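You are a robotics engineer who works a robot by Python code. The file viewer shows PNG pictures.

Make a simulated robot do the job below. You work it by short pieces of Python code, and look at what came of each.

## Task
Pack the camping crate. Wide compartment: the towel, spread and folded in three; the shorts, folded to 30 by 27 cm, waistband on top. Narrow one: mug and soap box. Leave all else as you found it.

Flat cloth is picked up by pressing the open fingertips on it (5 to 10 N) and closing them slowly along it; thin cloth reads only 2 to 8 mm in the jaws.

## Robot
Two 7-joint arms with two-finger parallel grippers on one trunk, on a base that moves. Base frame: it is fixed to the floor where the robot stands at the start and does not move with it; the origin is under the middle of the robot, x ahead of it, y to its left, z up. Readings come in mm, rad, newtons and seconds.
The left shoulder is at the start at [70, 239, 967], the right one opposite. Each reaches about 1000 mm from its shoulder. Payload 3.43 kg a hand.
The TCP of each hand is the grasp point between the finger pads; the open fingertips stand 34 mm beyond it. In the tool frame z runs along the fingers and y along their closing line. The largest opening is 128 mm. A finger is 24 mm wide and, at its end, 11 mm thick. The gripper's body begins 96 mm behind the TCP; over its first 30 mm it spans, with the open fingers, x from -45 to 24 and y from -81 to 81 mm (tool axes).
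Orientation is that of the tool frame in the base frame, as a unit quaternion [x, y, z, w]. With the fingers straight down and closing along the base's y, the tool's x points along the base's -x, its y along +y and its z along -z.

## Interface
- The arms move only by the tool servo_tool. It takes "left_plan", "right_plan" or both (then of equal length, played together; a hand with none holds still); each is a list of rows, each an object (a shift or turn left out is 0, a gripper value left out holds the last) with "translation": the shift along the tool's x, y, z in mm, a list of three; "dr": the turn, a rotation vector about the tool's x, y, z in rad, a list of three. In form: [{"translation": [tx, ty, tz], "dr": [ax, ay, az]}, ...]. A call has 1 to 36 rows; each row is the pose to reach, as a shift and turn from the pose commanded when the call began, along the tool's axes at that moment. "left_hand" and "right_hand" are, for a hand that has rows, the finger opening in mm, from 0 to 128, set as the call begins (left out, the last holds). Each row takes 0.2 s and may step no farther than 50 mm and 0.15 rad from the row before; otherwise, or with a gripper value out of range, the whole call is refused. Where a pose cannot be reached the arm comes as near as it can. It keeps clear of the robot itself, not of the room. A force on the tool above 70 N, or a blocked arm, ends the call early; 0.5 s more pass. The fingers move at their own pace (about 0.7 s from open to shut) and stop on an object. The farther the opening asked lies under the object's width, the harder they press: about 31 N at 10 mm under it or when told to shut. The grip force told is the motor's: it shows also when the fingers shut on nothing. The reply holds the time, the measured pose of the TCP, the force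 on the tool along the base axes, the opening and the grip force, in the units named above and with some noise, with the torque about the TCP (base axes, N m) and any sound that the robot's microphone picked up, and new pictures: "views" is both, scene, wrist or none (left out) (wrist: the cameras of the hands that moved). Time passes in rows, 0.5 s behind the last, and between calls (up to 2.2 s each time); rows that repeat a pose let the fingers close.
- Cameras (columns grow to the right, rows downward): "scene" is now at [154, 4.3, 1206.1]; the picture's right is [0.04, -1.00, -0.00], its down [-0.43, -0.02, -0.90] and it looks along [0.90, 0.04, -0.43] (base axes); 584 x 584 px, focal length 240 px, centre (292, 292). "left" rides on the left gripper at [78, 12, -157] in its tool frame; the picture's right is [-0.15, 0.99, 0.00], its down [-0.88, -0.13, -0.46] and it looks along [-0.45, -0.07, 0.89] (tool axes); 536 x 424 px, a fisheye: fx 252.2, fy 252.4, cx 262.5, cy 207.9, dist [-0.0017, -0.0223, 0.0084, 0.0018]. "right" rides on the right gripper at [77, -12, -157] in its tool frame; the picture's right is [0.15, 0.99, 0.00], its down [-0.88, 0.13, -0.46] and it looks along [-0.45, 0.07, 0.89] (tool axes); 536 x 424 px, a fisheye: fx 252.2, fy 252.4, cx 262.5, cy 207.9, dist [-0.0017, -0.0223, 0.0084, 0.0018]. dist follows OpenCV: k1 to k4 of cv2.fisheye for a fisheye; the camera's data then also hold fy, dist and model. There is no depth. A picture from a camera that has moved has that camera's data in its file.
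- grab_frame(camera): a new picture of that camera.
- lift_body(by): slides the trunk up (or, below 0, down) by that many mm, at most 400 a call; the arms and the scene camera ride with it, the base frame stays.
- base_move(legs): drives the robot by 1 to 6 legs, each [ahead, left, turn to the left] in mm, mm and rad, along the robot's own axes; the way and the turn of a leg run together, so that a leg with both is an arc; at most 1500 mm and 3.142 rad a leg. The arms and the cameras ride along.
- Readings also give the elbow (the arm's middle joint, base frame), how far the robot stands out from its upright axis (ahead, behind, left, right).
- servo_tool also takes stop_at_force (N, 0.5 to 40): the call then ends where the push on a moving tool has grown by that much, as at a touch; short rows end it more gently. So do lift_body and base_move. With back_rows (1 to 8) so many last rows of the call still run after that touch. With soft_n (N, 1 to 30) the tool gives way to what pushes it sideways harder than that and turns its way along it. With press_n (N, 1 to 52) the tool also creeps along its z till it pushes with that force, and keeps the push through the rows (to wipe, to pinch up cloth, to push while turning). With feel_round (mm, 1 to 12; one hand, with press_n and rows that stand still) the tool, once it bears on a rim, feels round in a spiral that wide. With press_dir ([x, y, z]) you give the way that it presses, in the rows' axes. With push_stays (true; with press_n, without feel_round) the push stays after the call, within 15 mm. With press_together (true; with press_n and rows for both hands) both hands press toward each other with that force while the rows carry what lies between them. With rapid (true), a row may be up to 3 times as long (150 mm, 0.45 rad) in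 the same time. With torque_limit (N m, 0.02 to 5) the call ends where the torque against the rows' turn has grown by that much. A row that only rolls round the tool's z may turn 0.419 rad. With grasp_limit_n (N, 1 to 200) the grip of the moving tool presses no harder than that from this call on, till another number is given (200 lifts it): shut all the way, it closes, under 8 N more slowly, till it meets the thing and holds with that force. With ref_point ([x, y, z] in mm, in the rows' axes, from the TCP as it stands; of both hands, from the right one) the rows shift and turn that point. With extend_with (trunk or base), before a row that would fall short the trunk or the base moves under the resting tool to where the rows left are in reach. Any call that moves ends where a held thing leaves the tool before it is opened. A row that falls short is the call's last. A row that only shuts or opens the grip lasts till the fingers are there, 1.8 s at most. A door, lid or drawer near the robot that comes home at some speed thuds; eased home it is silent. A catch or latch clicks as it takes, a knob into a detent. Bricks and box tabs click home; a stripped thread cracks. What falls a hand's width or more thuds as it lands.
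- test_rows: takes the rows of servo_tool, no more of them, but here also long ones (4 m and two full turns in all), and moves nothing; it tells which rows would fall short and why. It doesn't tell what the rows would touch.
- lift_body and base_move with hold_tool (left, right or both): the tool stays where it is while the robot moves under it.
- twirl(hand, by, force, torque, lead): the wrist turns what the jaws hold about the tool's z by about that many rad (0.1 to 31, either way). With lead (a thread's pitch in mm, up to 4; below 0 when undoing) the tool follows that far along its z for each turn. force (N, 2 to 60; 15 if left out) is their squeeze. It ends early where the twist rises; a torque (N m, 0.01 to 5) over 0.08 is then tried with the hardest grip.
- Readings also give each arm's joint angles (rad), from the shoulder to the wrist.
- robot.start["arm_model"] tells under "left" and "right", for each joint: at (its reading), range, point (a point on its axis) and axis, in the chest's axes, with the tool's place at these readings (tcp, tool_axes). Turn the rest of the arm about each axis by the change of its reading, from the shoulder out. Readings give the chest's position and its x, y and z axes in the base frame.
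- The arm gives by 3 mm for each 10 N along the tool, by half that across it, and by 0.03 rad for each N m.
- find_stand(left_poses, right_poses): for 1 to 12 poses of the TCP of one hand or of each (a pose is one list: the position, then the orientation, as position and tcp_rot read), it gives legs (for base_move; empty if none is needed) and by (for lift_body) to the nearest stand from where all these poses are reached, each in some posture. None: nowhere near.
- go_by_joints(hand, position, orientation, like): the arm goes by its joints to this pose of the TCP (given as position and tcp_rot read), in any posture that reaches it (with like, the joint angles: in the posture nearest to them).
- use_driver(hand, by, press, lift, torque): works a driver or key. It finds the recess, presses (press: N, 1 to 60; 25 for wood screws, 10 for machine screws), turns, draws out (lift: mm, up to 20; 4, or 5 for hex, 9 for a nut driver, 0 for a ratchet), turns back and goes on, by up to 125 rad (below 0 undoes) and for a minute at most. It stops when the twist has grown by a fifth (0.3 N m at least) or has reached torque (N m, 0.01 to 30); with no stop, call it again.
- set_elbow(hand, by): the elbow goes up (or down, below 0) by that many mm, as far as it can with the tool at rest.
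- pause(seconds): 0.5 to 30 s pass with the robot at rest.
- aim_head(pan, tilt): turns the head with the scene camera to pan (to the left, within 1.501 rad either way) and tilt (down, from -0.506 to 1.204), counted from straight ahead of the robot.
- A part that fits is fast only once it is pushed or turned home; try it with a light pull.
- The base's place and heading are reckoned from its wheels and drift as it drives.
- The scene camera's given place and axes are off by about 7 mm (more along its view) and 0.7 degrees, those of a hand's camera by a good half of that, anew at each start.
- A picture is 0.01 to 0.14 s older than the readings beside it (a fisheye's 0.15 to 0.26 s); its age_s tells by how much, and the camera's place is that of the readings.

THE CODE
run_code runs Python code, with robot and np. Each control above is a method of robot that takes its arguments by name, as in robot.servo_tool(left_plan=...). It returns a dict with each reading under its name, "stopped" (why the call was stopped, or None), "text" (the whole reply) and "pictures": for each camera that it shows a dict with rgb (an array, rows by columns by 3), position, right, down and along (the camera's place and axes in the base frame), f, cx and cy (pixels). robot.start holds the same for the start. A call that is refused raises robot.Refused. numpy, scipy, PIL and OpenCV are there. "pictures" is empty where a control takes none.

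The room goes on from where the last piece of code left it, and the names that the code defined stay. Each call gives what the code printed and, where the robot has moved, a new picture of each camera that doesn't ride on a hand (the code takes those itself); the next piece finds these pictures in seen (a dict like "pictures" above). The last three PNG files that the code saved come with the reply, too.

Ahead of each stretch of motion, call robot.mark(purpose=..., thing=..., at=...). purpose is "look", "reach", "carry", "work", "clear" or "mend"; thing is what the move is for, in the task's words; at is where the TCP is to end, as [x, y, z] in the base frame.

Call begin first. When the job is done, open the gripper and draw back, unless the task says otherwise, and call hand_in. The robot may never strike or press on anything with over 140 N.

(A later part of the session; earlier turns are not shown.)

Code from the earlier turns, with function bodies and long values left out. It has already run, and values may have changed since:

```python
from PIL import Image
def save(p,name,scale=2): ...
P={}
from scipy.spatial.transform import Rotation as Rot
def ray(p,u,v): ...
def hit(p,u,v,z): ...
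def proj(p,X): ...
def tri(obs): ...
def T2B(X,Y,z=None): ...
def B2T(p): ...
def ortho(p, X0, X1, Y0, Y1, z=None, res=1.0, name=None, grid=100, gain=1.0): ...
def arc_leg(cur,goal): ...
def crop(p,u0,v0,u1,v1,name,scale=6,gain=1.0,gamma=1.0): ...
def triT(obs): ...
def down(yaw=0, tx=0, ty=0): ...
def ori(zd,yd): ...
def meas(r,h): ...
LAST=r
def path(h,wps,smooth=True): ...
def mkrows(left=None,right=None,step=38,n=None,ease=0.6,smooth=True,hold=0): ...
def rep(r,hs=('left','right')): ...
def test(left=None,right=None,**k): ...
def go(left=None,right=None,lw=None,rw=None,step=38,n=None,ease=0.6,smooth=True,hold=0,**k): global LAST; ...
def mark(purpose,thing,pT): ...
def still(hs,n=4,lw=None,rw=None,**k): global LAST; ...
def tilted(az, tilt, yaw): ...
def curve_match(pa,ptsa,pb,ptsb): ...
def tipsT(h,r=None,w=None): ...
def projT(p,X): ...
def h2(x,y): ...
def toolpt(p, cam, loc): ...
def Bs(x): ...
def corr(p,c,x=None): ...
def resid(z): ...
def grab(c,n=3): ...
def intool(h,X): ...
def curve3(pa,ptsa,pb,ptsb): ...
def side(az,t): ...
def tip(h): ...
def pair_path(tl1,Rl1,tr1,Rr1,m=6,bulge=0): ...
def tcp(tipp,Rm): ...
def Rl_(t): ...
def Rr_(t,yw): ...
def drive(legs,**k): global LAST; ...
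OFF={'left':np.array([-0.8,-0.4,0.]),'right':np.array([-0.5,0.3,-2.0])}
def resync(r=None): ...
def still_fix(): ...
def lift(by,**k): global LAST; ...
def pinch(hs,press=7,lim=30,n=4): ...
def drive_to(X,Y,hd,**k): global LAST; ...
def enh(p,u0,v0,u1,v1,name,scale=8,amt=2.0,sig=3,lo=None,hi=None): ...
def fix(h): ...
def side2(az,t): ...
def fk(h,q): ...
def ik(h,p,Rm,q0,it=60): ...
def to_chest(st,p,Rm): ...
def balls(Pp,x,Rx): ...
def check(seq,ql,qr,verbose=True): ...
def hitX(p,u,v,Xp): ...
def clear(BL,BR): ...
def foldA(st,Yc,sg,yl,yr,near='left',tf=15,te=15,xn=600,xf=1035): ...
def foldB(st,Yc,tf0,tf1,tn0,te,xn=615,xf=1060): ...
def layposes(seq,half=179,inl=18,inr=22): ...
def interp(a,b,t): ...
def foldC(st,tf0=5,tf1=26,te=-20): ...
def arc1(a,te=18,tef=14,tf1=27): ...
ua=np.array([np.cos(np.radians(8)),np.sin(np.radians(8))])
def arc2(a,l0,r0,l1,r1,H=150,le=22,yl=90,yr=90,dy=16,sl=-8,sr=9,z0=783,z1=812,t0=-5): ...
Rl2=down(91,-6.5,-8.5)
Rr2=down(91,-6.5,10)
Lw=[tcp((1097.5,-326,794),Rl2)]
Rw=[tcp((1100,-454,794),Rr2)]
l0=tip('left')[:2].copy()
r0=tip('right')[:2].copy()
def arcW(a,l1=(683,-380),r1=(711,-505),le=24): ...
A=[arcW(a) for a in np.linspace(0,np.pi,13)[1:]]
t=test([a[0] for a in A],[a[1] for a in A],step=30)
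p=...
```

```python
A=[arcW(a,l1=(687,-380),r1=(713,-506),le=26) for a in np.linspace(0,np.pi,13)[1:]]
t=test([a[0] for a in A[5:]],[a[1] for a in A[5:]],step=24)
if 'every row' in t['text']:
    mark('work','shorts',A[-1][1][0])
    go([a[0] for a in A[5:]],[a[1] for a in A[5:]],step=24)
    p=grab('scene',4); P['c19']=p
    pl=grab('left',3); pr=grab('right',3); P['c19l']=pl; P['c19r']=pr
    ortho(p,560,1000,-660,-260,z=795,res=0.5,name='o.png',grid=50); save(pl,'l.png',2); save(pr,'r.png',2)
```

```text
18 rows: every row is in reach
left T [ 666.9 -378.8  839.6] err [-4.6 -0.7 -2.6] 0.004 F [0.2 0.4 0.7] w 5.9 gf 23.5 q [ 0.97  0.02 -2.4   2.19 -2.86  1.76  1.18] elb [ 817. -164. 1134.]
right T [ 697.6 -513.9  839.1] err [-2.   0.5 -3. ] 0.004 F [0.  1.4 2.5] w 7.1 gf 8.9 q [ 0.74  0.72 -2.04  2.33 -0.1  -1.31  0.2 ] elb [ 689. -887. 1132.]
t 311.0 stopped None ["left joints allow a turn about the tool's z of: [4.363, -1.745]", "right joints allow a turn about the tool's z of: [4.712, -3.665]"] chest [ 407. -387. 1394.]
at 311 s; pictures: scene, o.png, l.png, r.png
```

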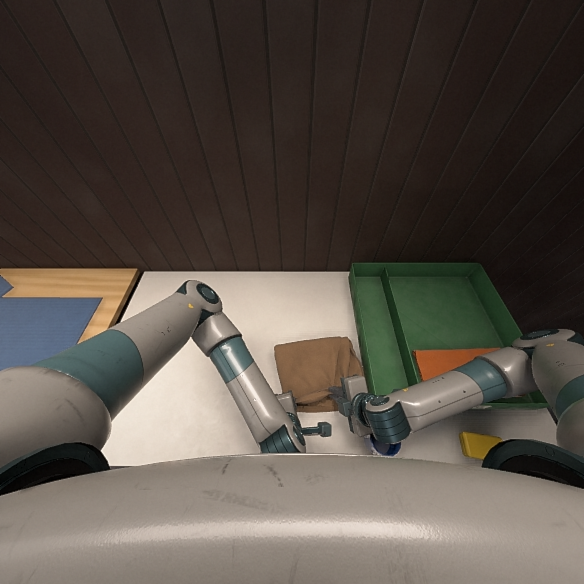

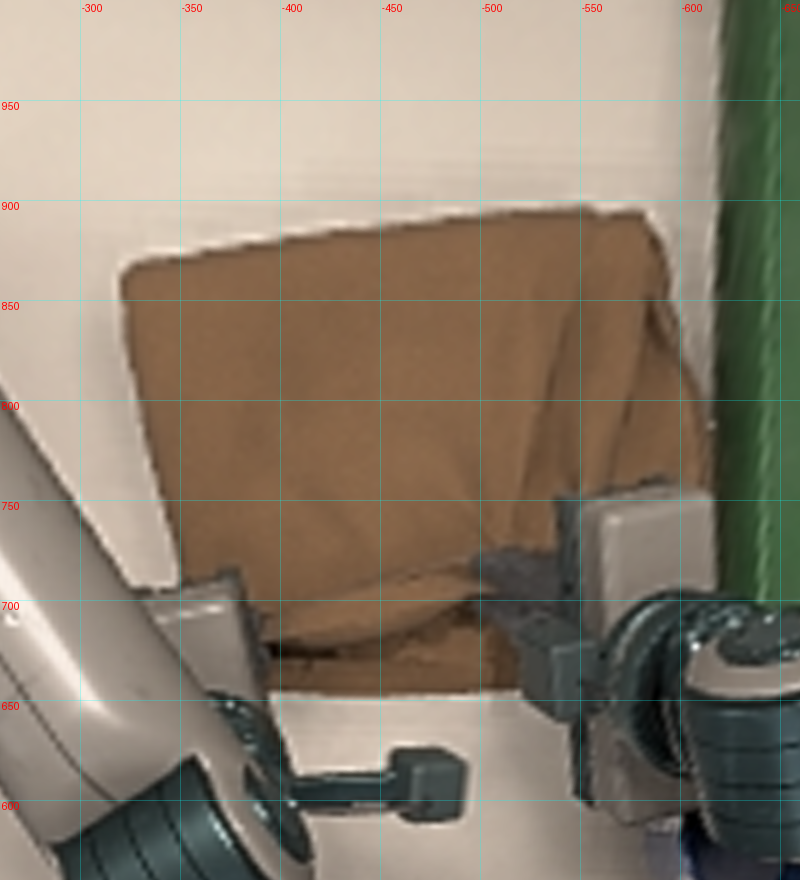

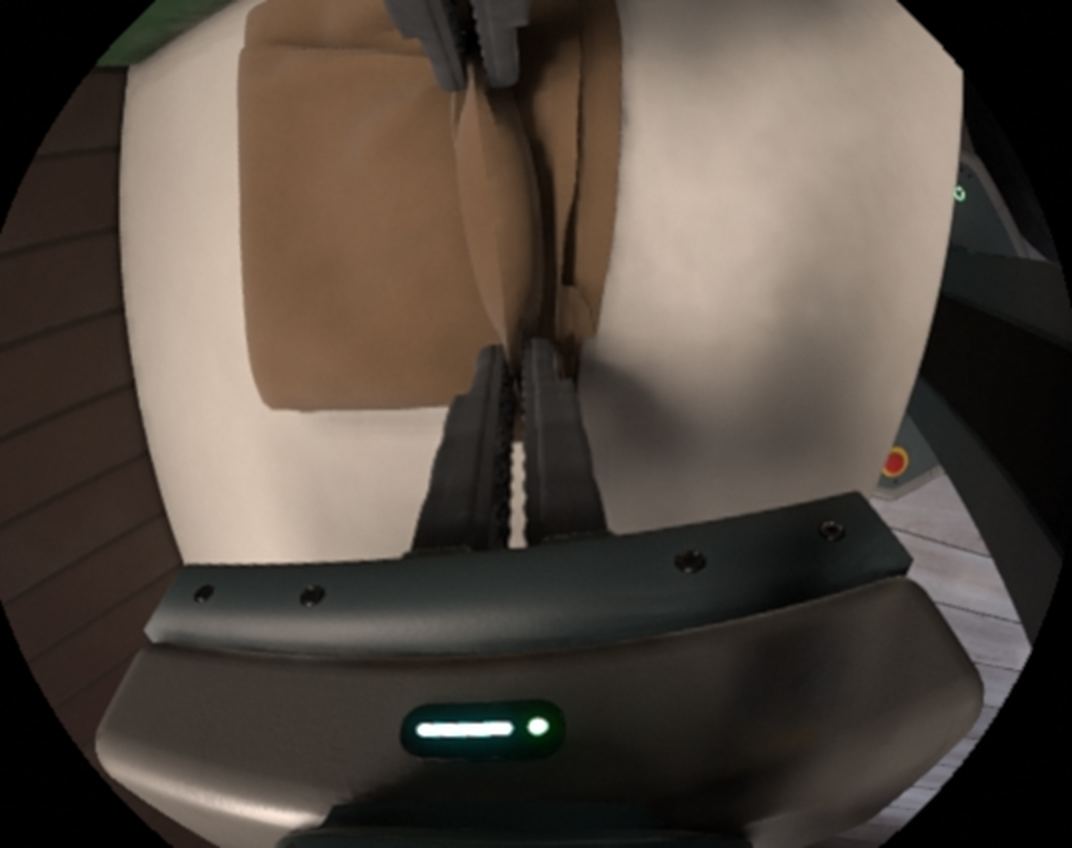

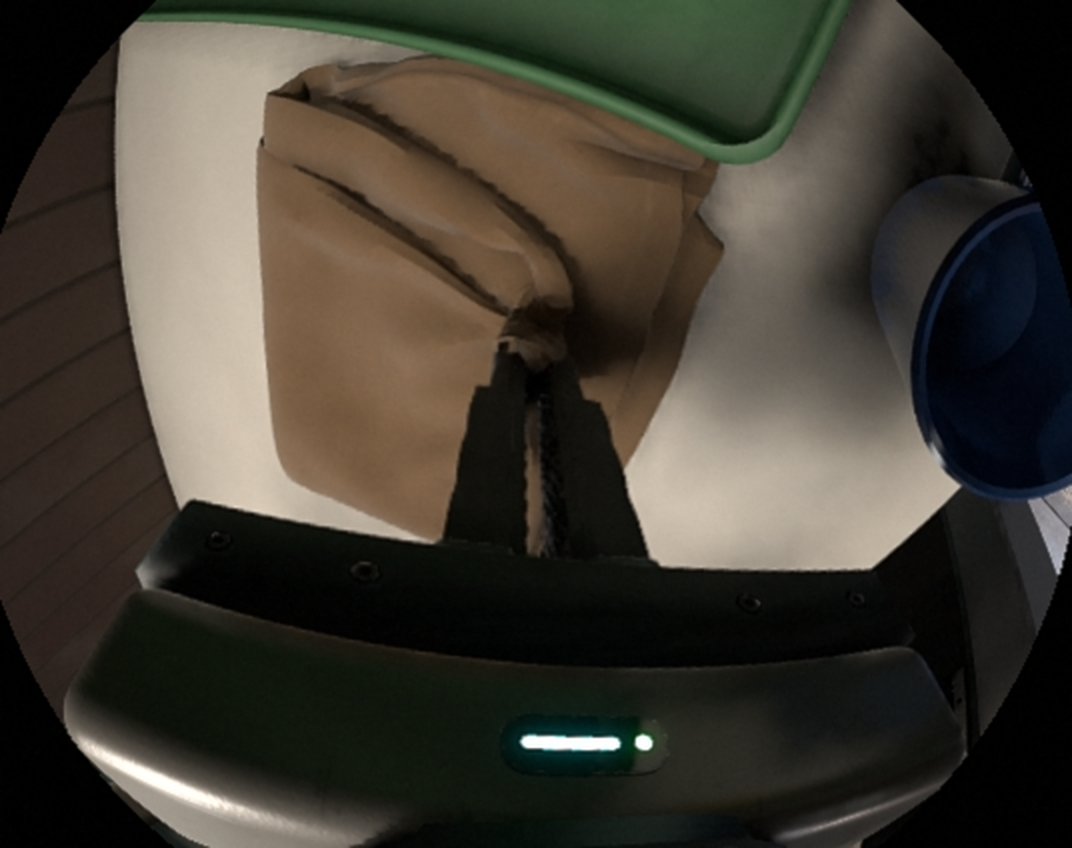

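```python
tl,tr=tip('left'),tip('right'); u3=np.r_[ua,0]; Z=np.array([0,0,1.])
def ori(y0,lean,s_,dy): return Rot.from_euler('z',dy,degrees=True).as_matrix()@down(y0,lean,s_)
Lw=[tcp(tl-3*u3+4*Z,ori(91,24,-8.5,11)),tcp(tl-42*u3+0*Z,ori(91,12,-8.5,11)),tcp(tl-48*u3+32*Z,ori(91,9,-8.5,10)),tcp((720,-372,895),ori(91,4,-7,8))]
Rw=[tcp(tr-3*u3+4*Z,ori(91,24,10,11)),tcp(tr-42*u3+0*Z,ori(91,12,10,11)),tcp(tr-48*u3+32*Z,ori(91,9,10,10)),tcp((745,-520,895),ori(91,4,8,8))]
t=test(Lw,Rw,step=18)
if 'every row' in t['text']:
    mark('clear','shorts',Rw[-1][0])
    go(Lw,Rw,lw=34,rw=34,step=18)
    p=grab('scene',4); P['c20']=p
    pl=grab('left',3); pr=grab('right',3); P['c20l']=pl; P['c20r']=pr
    ortho(p,560,1000,-660,-260,z=795,res=0.5,name='o.png',grid=50); save(pl,'l.png',2); save(pr,'r.png',2)
```

```text
14 rows: every row is in reach
left T [ 713.2 -368.3  924.7] err [-3.9 -0.1 -4. ] 0.006 F [ 0.1  0.3 -0.3] w 33.8 gf 0.1 q [ 1.28  0.23 -2.15  2.33 -2.38  1.31  0.9 ] elb [ 876.  -78. 1257.]
right T [ 742.3 -524.5  925. ] err [-1.   0.5 -3.6] 0.002 F [-0.1  0.4 -0.1] w 34.2 gf 0.1 q [ 1.09  0.72 -1.9   2.39  0.76 -1.3   0.07] elb [ 769. -887. 1228.]
t 315.2 stopped None ["left joints allow a turn about the tool's z of: [4.363, -2.967]", "right joints allow a turn about the tool's z of: [3.84, -3.491]"] chest [ 409. -386. 1394.]
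at 315 s; pictures: scene, o.png, l.png, r.png
```

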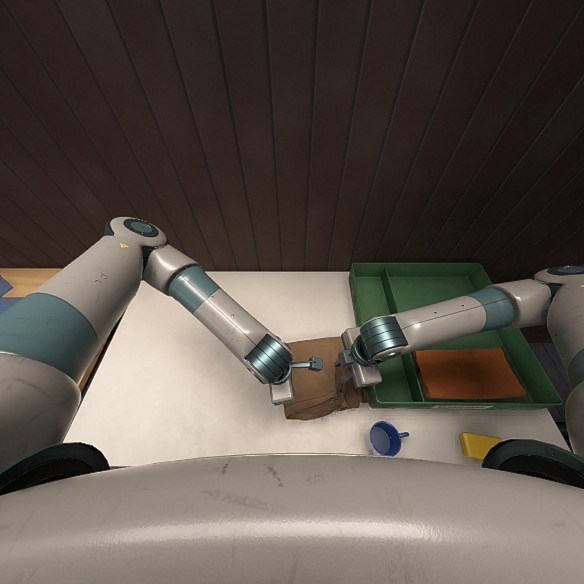

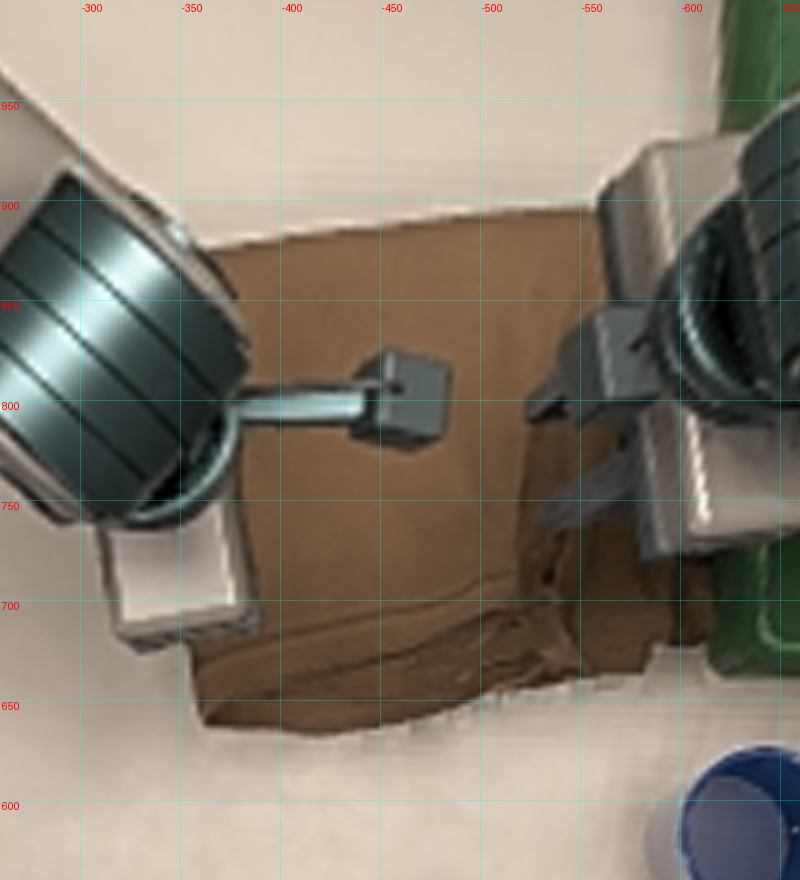

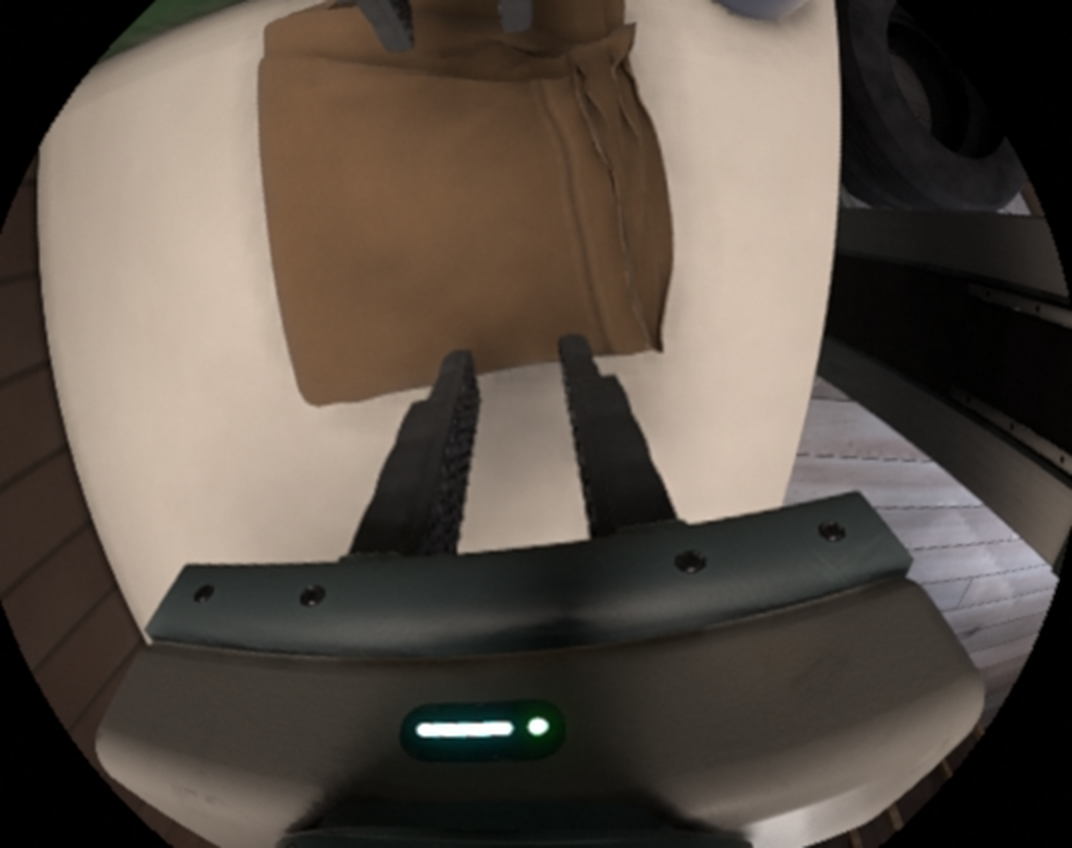

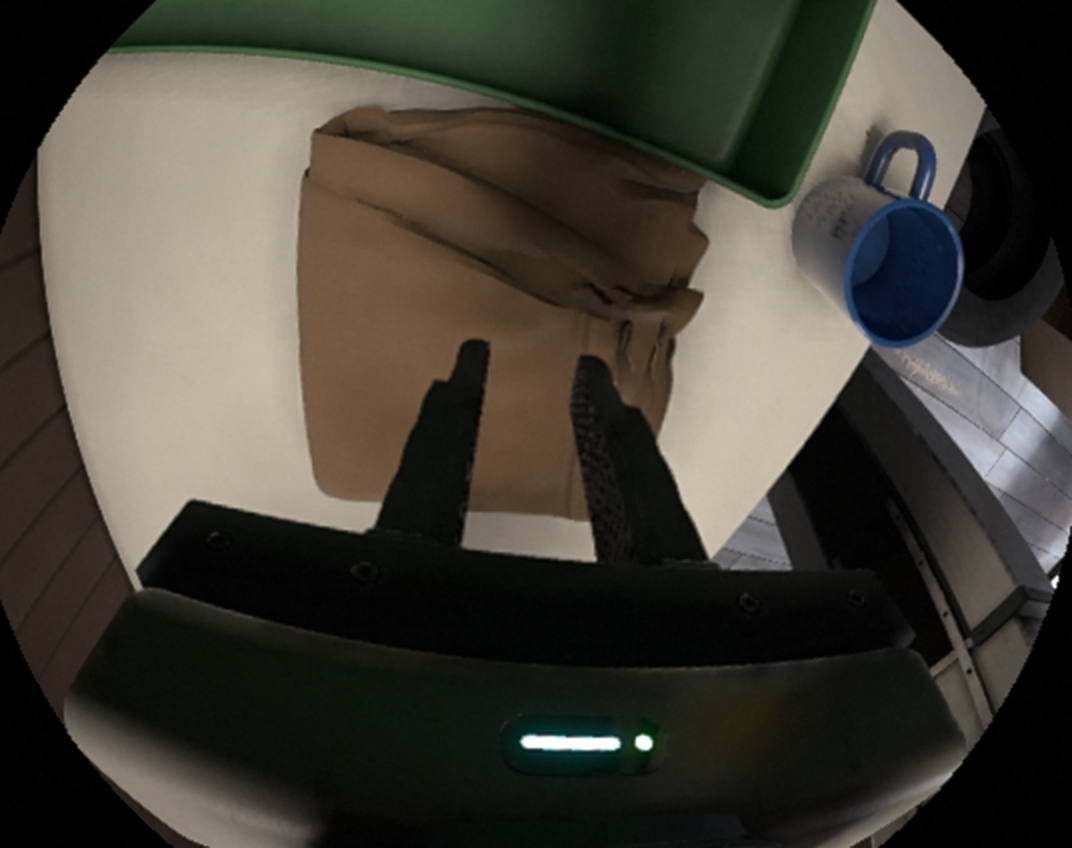

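```python
ortho(P['c20l'],580,940,-640,-280,z=795,res=0.4,name='l.png',grid=20,gain=1.4)
ortho(P['c20r'],580,940,-640,-280,z=795,res=0.4,name='r.png',grid=20,gain=1.8)
crop(P['c20l'],250,0,360,190,'c.png',6,gain=1.7)
```

```text
at 315 s; pictures: l.png, r.png, c.png
```

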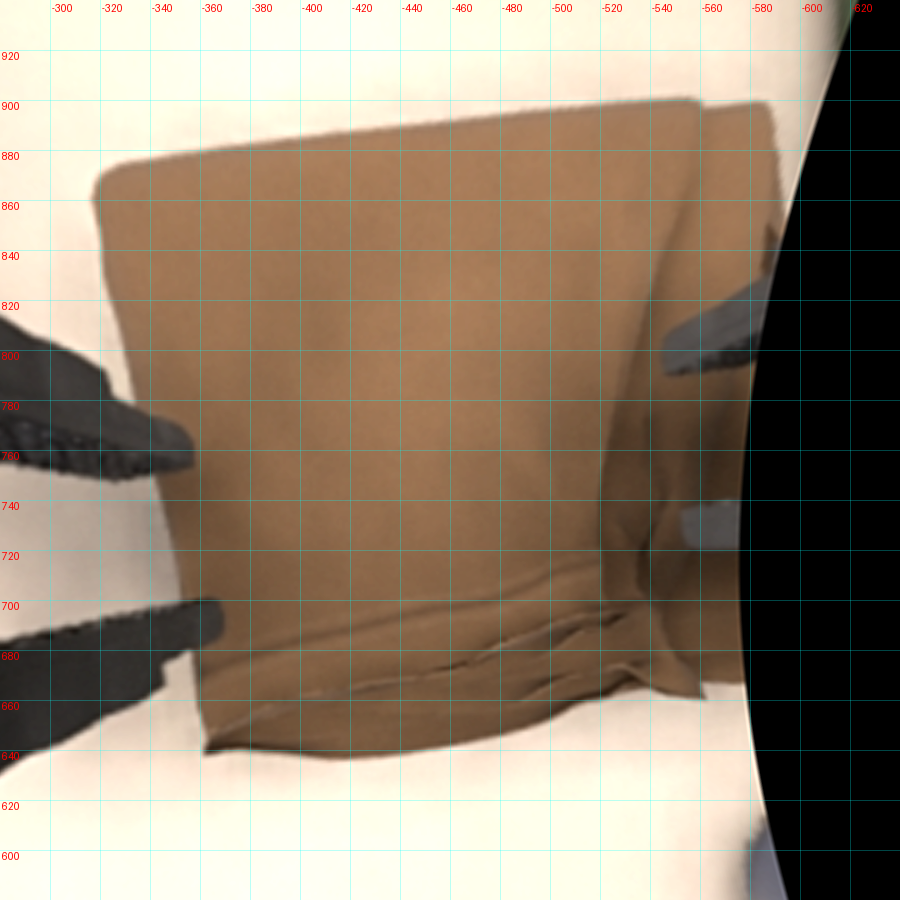

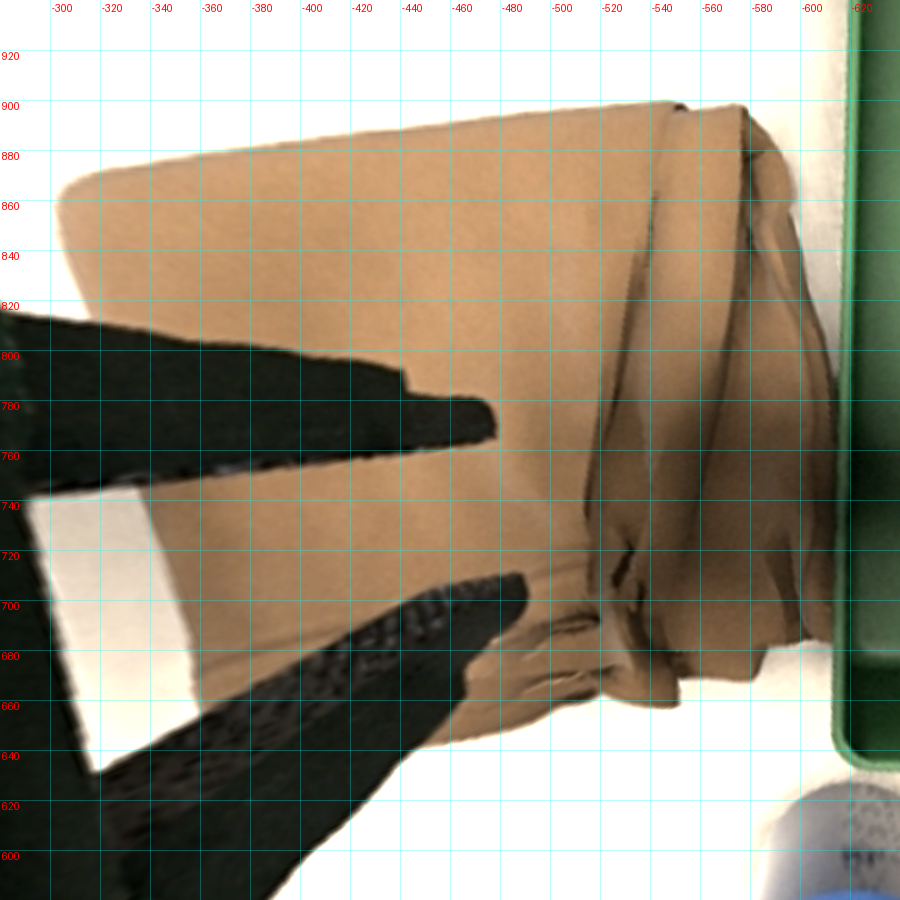

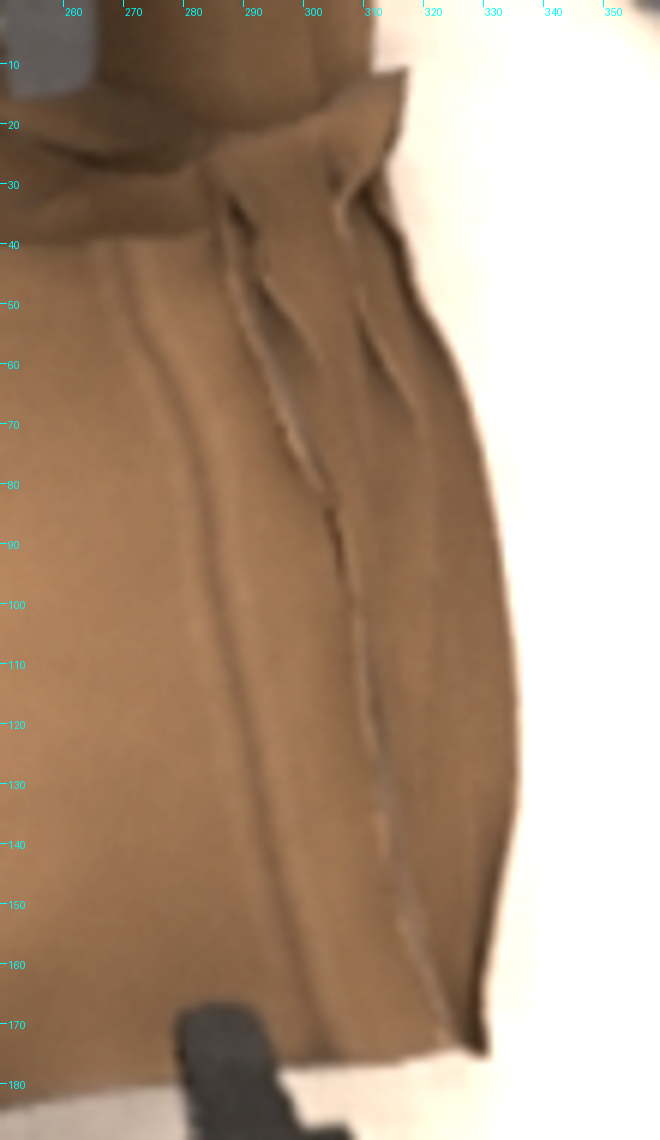

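```python
Rl3=ori(90,-9.5,-4,6); Rr3=ori(90,-9.5,4,6)
Lw=[tcp((800,-365,880),ori(90,-4,-5,7)),tcp((857,-361,835),Rl3)]
Rw=[tcp((820,-530,880),ori(90,-4,6,7)),tcp((875,-538,835),Rr3)]
t=test(Lw,Rw,step=28)
if 'every row' in t['text']:
    mark('reach','shorts',Rw[-1][0])
    go(Lw,Rw,lw=62,rw=62,step=28)
    pl=grab('left',4); pr=grab('right',4); P['c21l']=pl; P['c21r']=pr
    a=ortho(pl,780,960,-620,-280,z=792,res=0.35,name='o1.png',grid=20,gain=1.4); a=ortho(pr,780,960,-620,-280,z=792,res=0.35,name='o2.png',grid=20,gain=1.4)
    W=Image.new('RGB',(972,1030)); W.paste(Image.open('o1.png'),(0,0)); W.paste(Image.open('o2.png'),(0,515))
    save(pl,'l.png',2); save(pr,'r.png',2); W.save('o.png')
    for h in('left','right'):
        p_,R_=meas(LAST,h); print(h,p_+34*R_[:,2])
```

```text
8 rows: every row is in reach
left T [ 858.3 -357.9  864.3] err [-4.   0.2 -4.2] 0.001 F [-0.3 -0.3 -0.2] w 61.9 gf 0.1 q [ 1.36  0.28 -2.15  1.75 -1.76  0.91  0.08] elb [ 883.  -58. 1291.]
right T [ 879.8 -538.2  865.1] err [-1.   1.5 -3.4] 0.005 F [-0.1 -0.2  0. ] w 62.2 gf 0.1 q [ 1.19  0.58 -1.87  1.78  1.31 -1.16 -0.42] elb [ 815. -838. 1246.]
t 317.4 stopped None ["left joints allow a turn about the tool's z of: [2.967, -2.967]", "right joints allow a turn about the tool's z of: [3.491, -2.618]"] chest [ 410. -386. 1394.]
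left [ 853.013 -360.776  830.842]
right [ 874.142 -536.496  831.626]
at 317 s; pictures: scene, l.png, r.png, o.png
```

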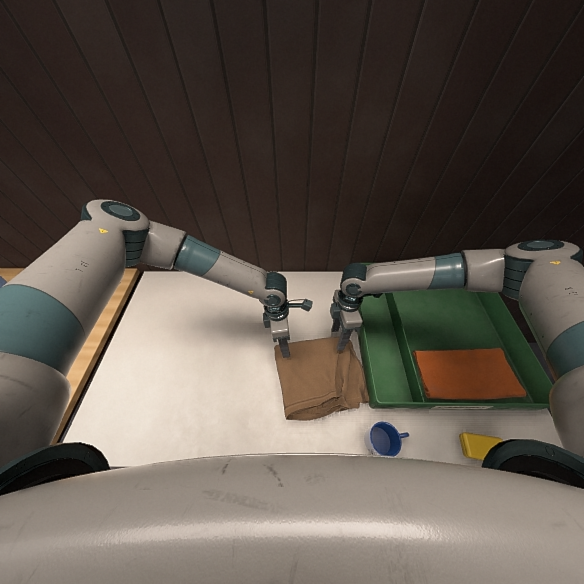

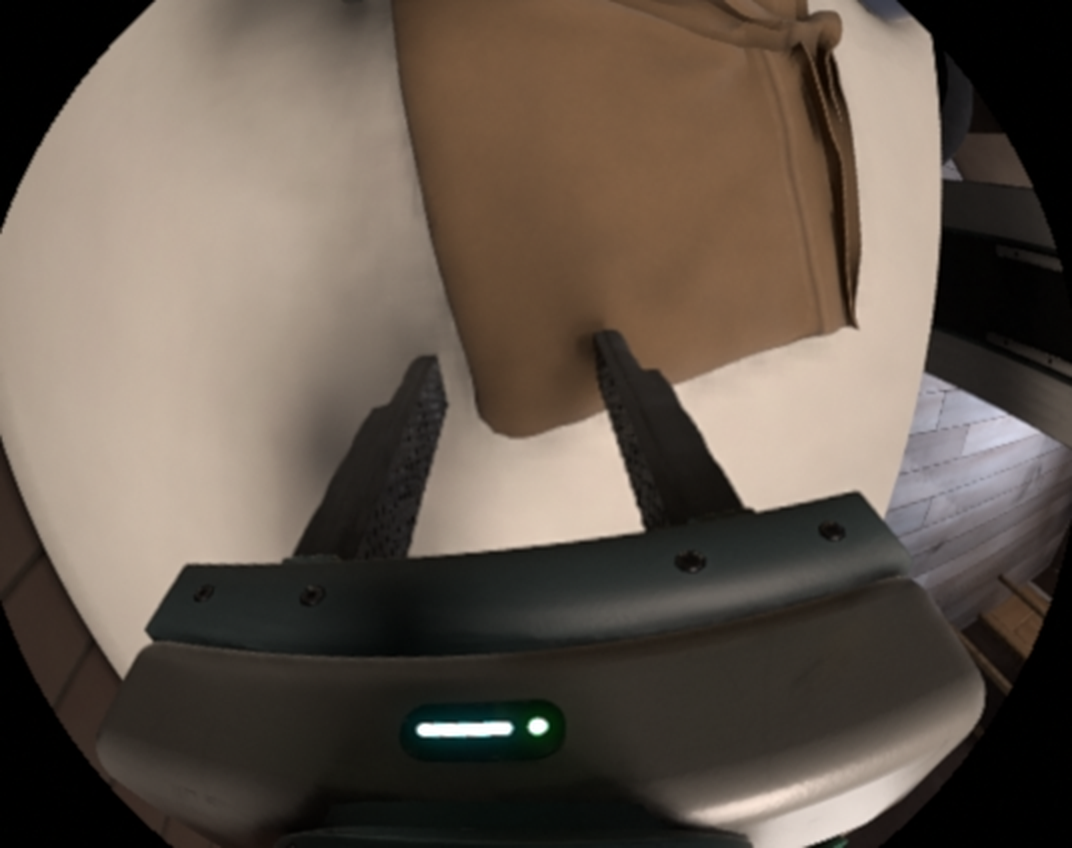

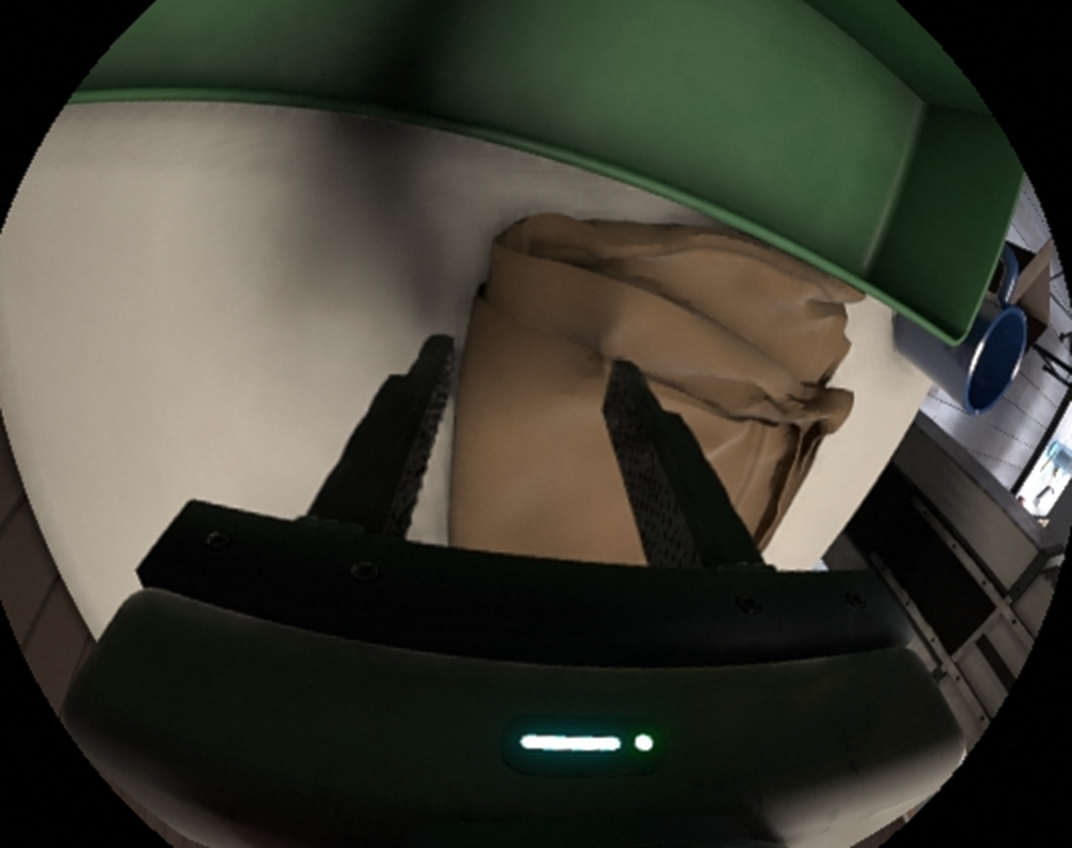

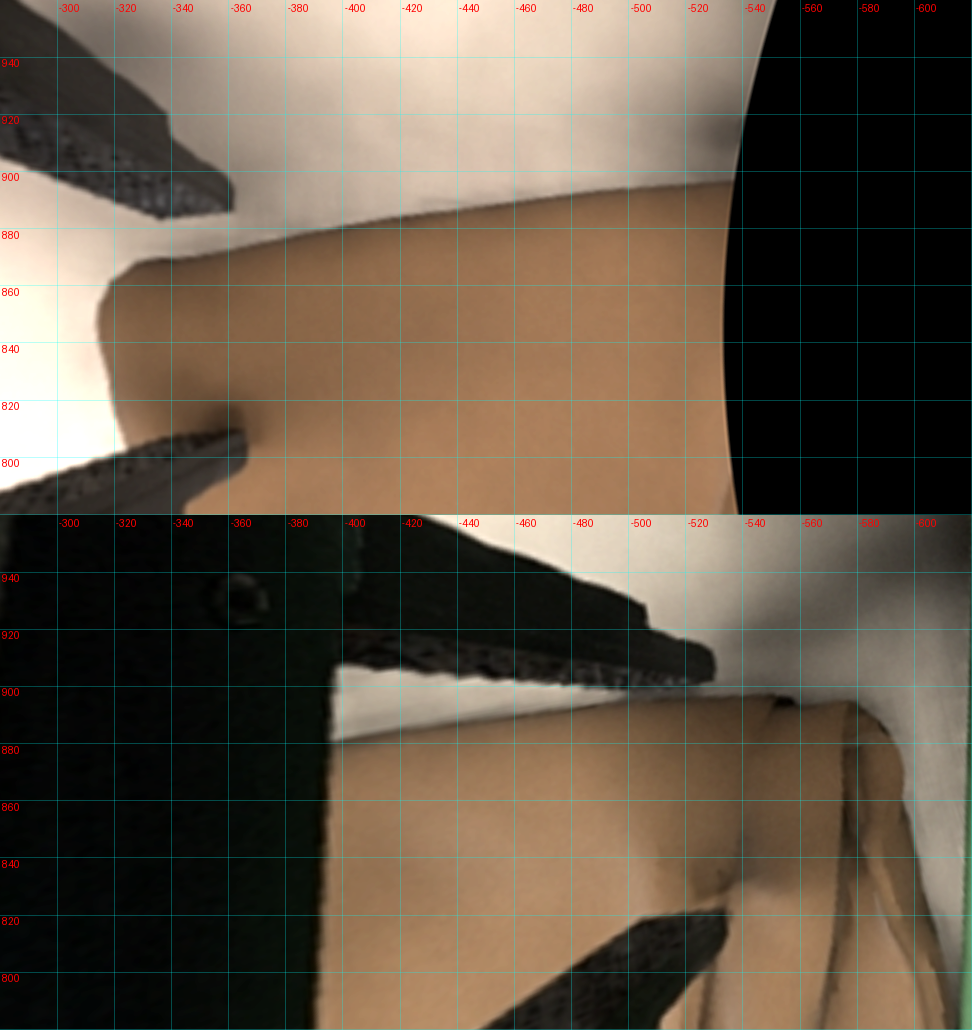

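```python
Lw=[tcp((854,-360,812),Rl3),tcp((851.5,-360,797),Rl3)]; Rw=[tcp((873,-533,812),Rr3),tcp((870.5,-531,796.5),Rr3)]
mark('reach','shorts',Rw[-1][0])
go(Lw,Rw,n=4)
r=pinch(['left','right'],press=8)
pl=grab('left',4); pr=grab('right',4); P['c22l']=pl; P['c22r']=pr
save(pl,'l.png',2); save(pr,'r.png',2); print(tip('left'),tip('right'))
```

```text
left T [ 852.7 -356.8  826.1] err [-4.1  0.3 -4.4] 0.002 F [ 0.3 -0.7  0.6] w 61.9 gf 0.1 q [ 1.29  0.26 -2.17  1.69 -1.8   0.88  0.07] elb [ 876.  -64. 1262.]
right T [ 875.5 -531.7  826.2] err [-0.8  1.  -3.8] 0.002 F [ 0.4 -0.2  0.2] w 62.2 gf 0.1 q [ 1.13  0.55 -1.88  1.7   1.27 -1.12 -0.44] elb [ 812. -824. 1221.]
t 318.6 stopped None ["left joints allow a turn about the tool's z of: [2.967, -3.142]", "right joints allow a turn about the tool's z of: [4.189, -2.618]"] chest [ 410. -386. 1394.]
left T [ 851.4 -357.2  821.1] err [-1.3 -0.4 -5. ] 0.002 F [0.9 0.1 2.9] w 61.9 gf 0.0 q [ 1.28  0.26 -2.17  1.68 -1.8   0.87  0.06] elb [ 875.  -66. 1258.]
right T [ 874.3 -531.5  820.8] err [-2.   1.3 -9.2] 0.01 F [ 0.5 -1.7  6.7] w 61.9 gf 0.1 q [ 1.12  0.55 -1.88  1.7   1.25 -1.11 -0.43] elb [ 811. -822. 1218.]
t 319.7 stopped None ["left joints allow a turn about the tool's z of: [2.967, -3.142]", "right joints allow a turn about the tool's z of: [4.363, -2.618]"] chest [ 409. -386. 1395.]
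left T [ 852.2 -357.1  825.3] err [-0.5 -0.3  4.2] 0.003 F [-0.6 -0.4  8.6] w 12.2 gf 31.2 q [ 1.29  0.26 -2.17  1.68 -1.79  0.88  0.06] elb [ 876.  -66. 1261.]
right T [ 874.  -530.2  821.6] err [-2.4  2.5  0.8] 0.006 F [0.4 0.7 7.9] w 12.2 gf 30.1 q [ 1.12  0.54 -1.88  1.69  1.27 -1.11 -0.45] elb [ 810. -822. 1218.]
t 321.5 stopped None ["left joints allow a turn about the tool's z of: [2.967, -3.142]", "right joints allow a turn about the tool's z of: [4.189, -2.618]"] chest [ 408. -386. 1394.]
[ 847.352 -359.739  790.769] [ 870.5   -531.     787.279]
at 322 s; pictures: scene, l.png, r.png
```

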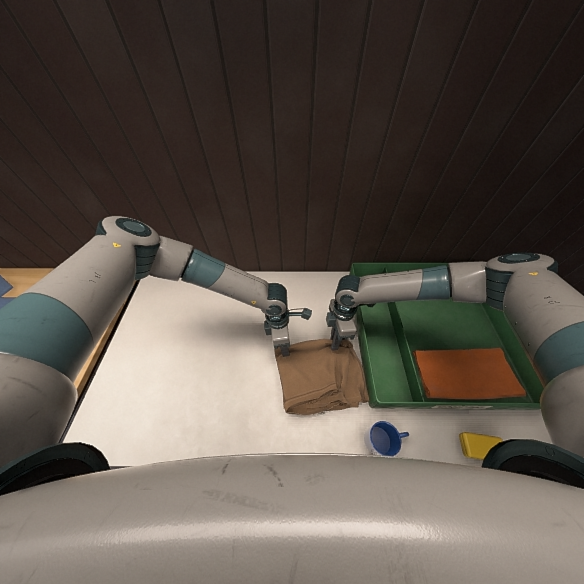

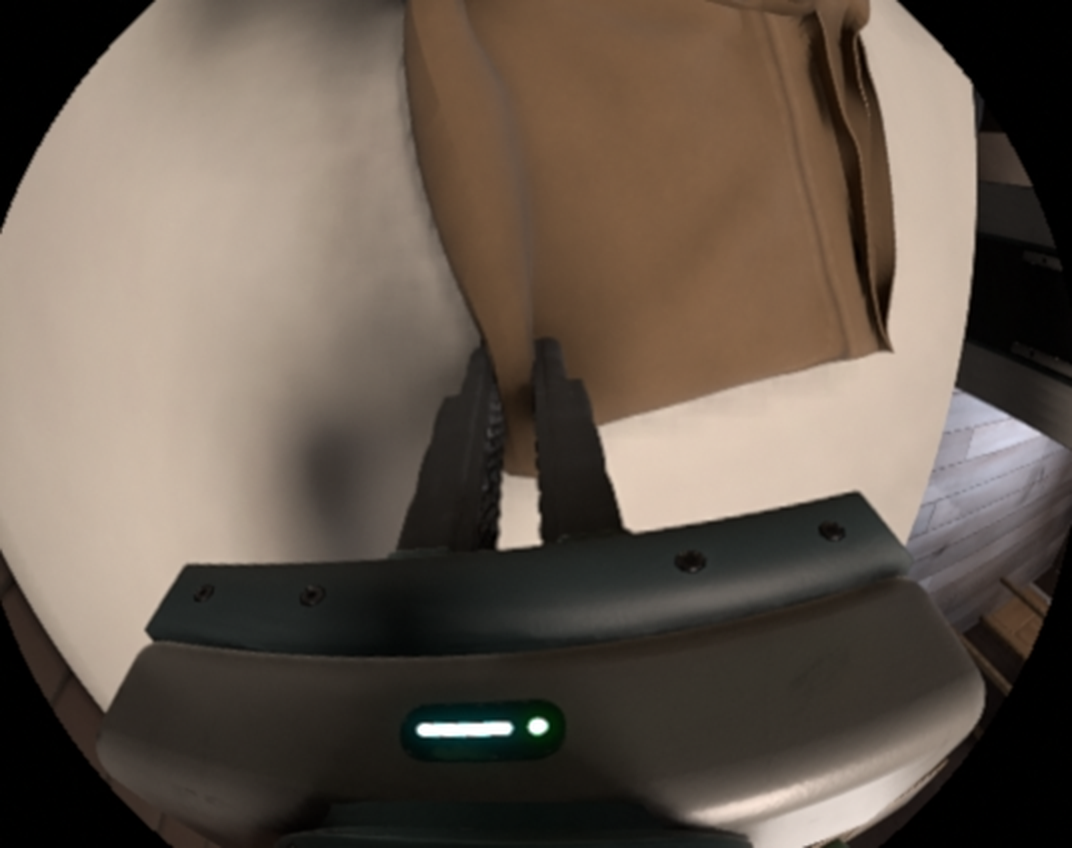

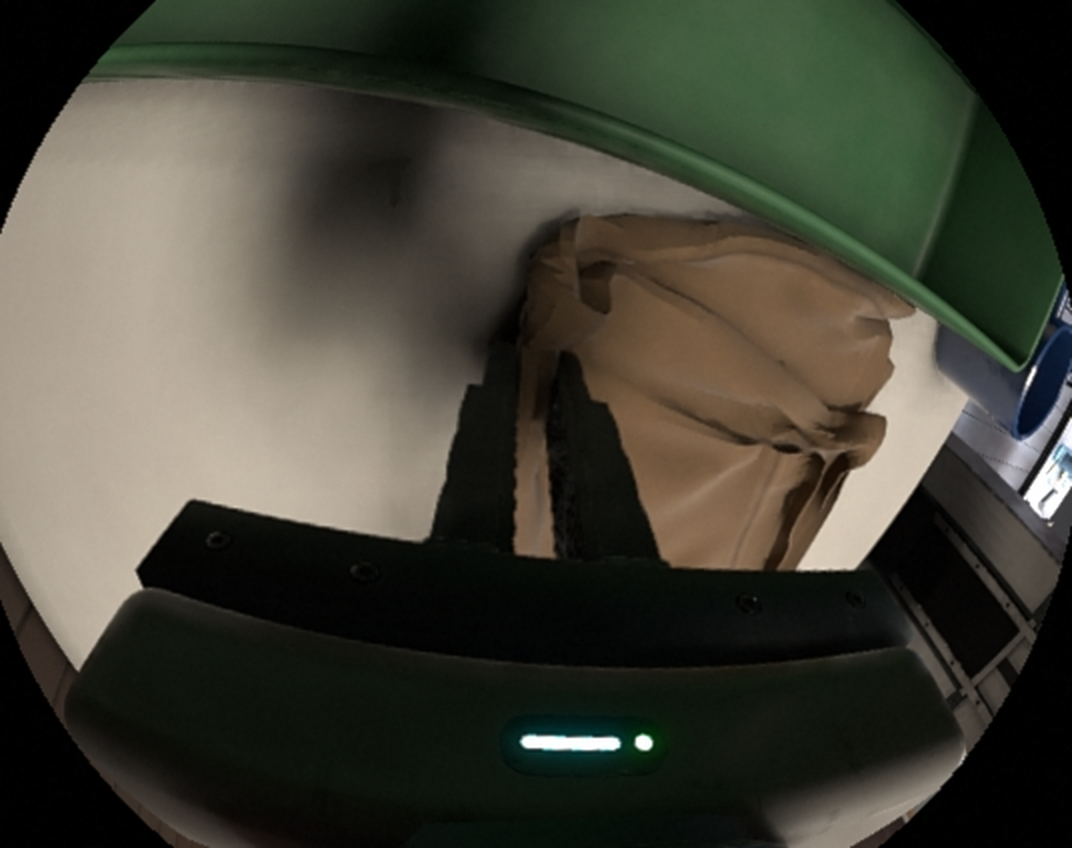

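```python
OFF['left']=np.array([-1.,0,-1.5]); OFF['right']=np.array([-2.,2,-1.5])
tl,tr=tip('left'),tip('right'); tr0=tr.copy()
dz=np.array([0,0,(tl[2]-tr[2])])
def both(d,lean,lev=1.0): return tcp(tl+d-lev*dz/2,ori(90,lean,-4,6)),tcp(tr+d+lev*dz/2,ori(90,lean,4,6))
W=[both(np.array([-6,6,50.]),-7,0.5),both(np.array([-25,14,140.]),-2),both(np.array([-35,12,225.]),3),both(np.array([-20,0,320.]),6)]
t=test([w[0] for w in W],[w[1] for w in W],step=26)
if 'every row' in t['text']:
    mark('carry','shorts',W[-1][1][0])
    go([w[0] for w in W],[w[1] for w in W],step=26)
    p=grab('scene',4); P['c23']=p
    pl=grab('left',3); pr=grab('right',3); P['c23l']=pl; P['c23r']=pr
    crop(p,180,180,440,420,'s.png',4,gain=1.3); save(pl,'l.png',2); save(pr,'r.png',2)
```

```text
16 rows: every row is in reach
left T [ 822.5 -358.3 1140.4] err [-1.  -0.5 -2.4] 0.003 F [ 0.6  0.2 -1.7] w 10.5 gf 26.2 q [ 1.84  0.33 -1.92  2.33 -1.69  1.2   0.54] elb [ 880.  -38. 1494.]
right T [ 844.5 -532.4 1140.1] err [-2.7  1.3 -2.7] 0.007 F [ 0.4  0.9 -1.5] w 10.3 gf 24.1 q [ 1.58  0.73 -1.64  2.39  1.42 -1.45 -0.02] elb [ 812. -888. 1395.]
t 325.2 stopped None ["left joints allow a turn about the tool's z of: [3.491, -2.443]", "right joints allow a turn about the tool's z of: [2.967, -2.967]"] chest [ 409. -386. 1394.]
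at 327 s; pictures: scene, s.png, l.png, r.png
```

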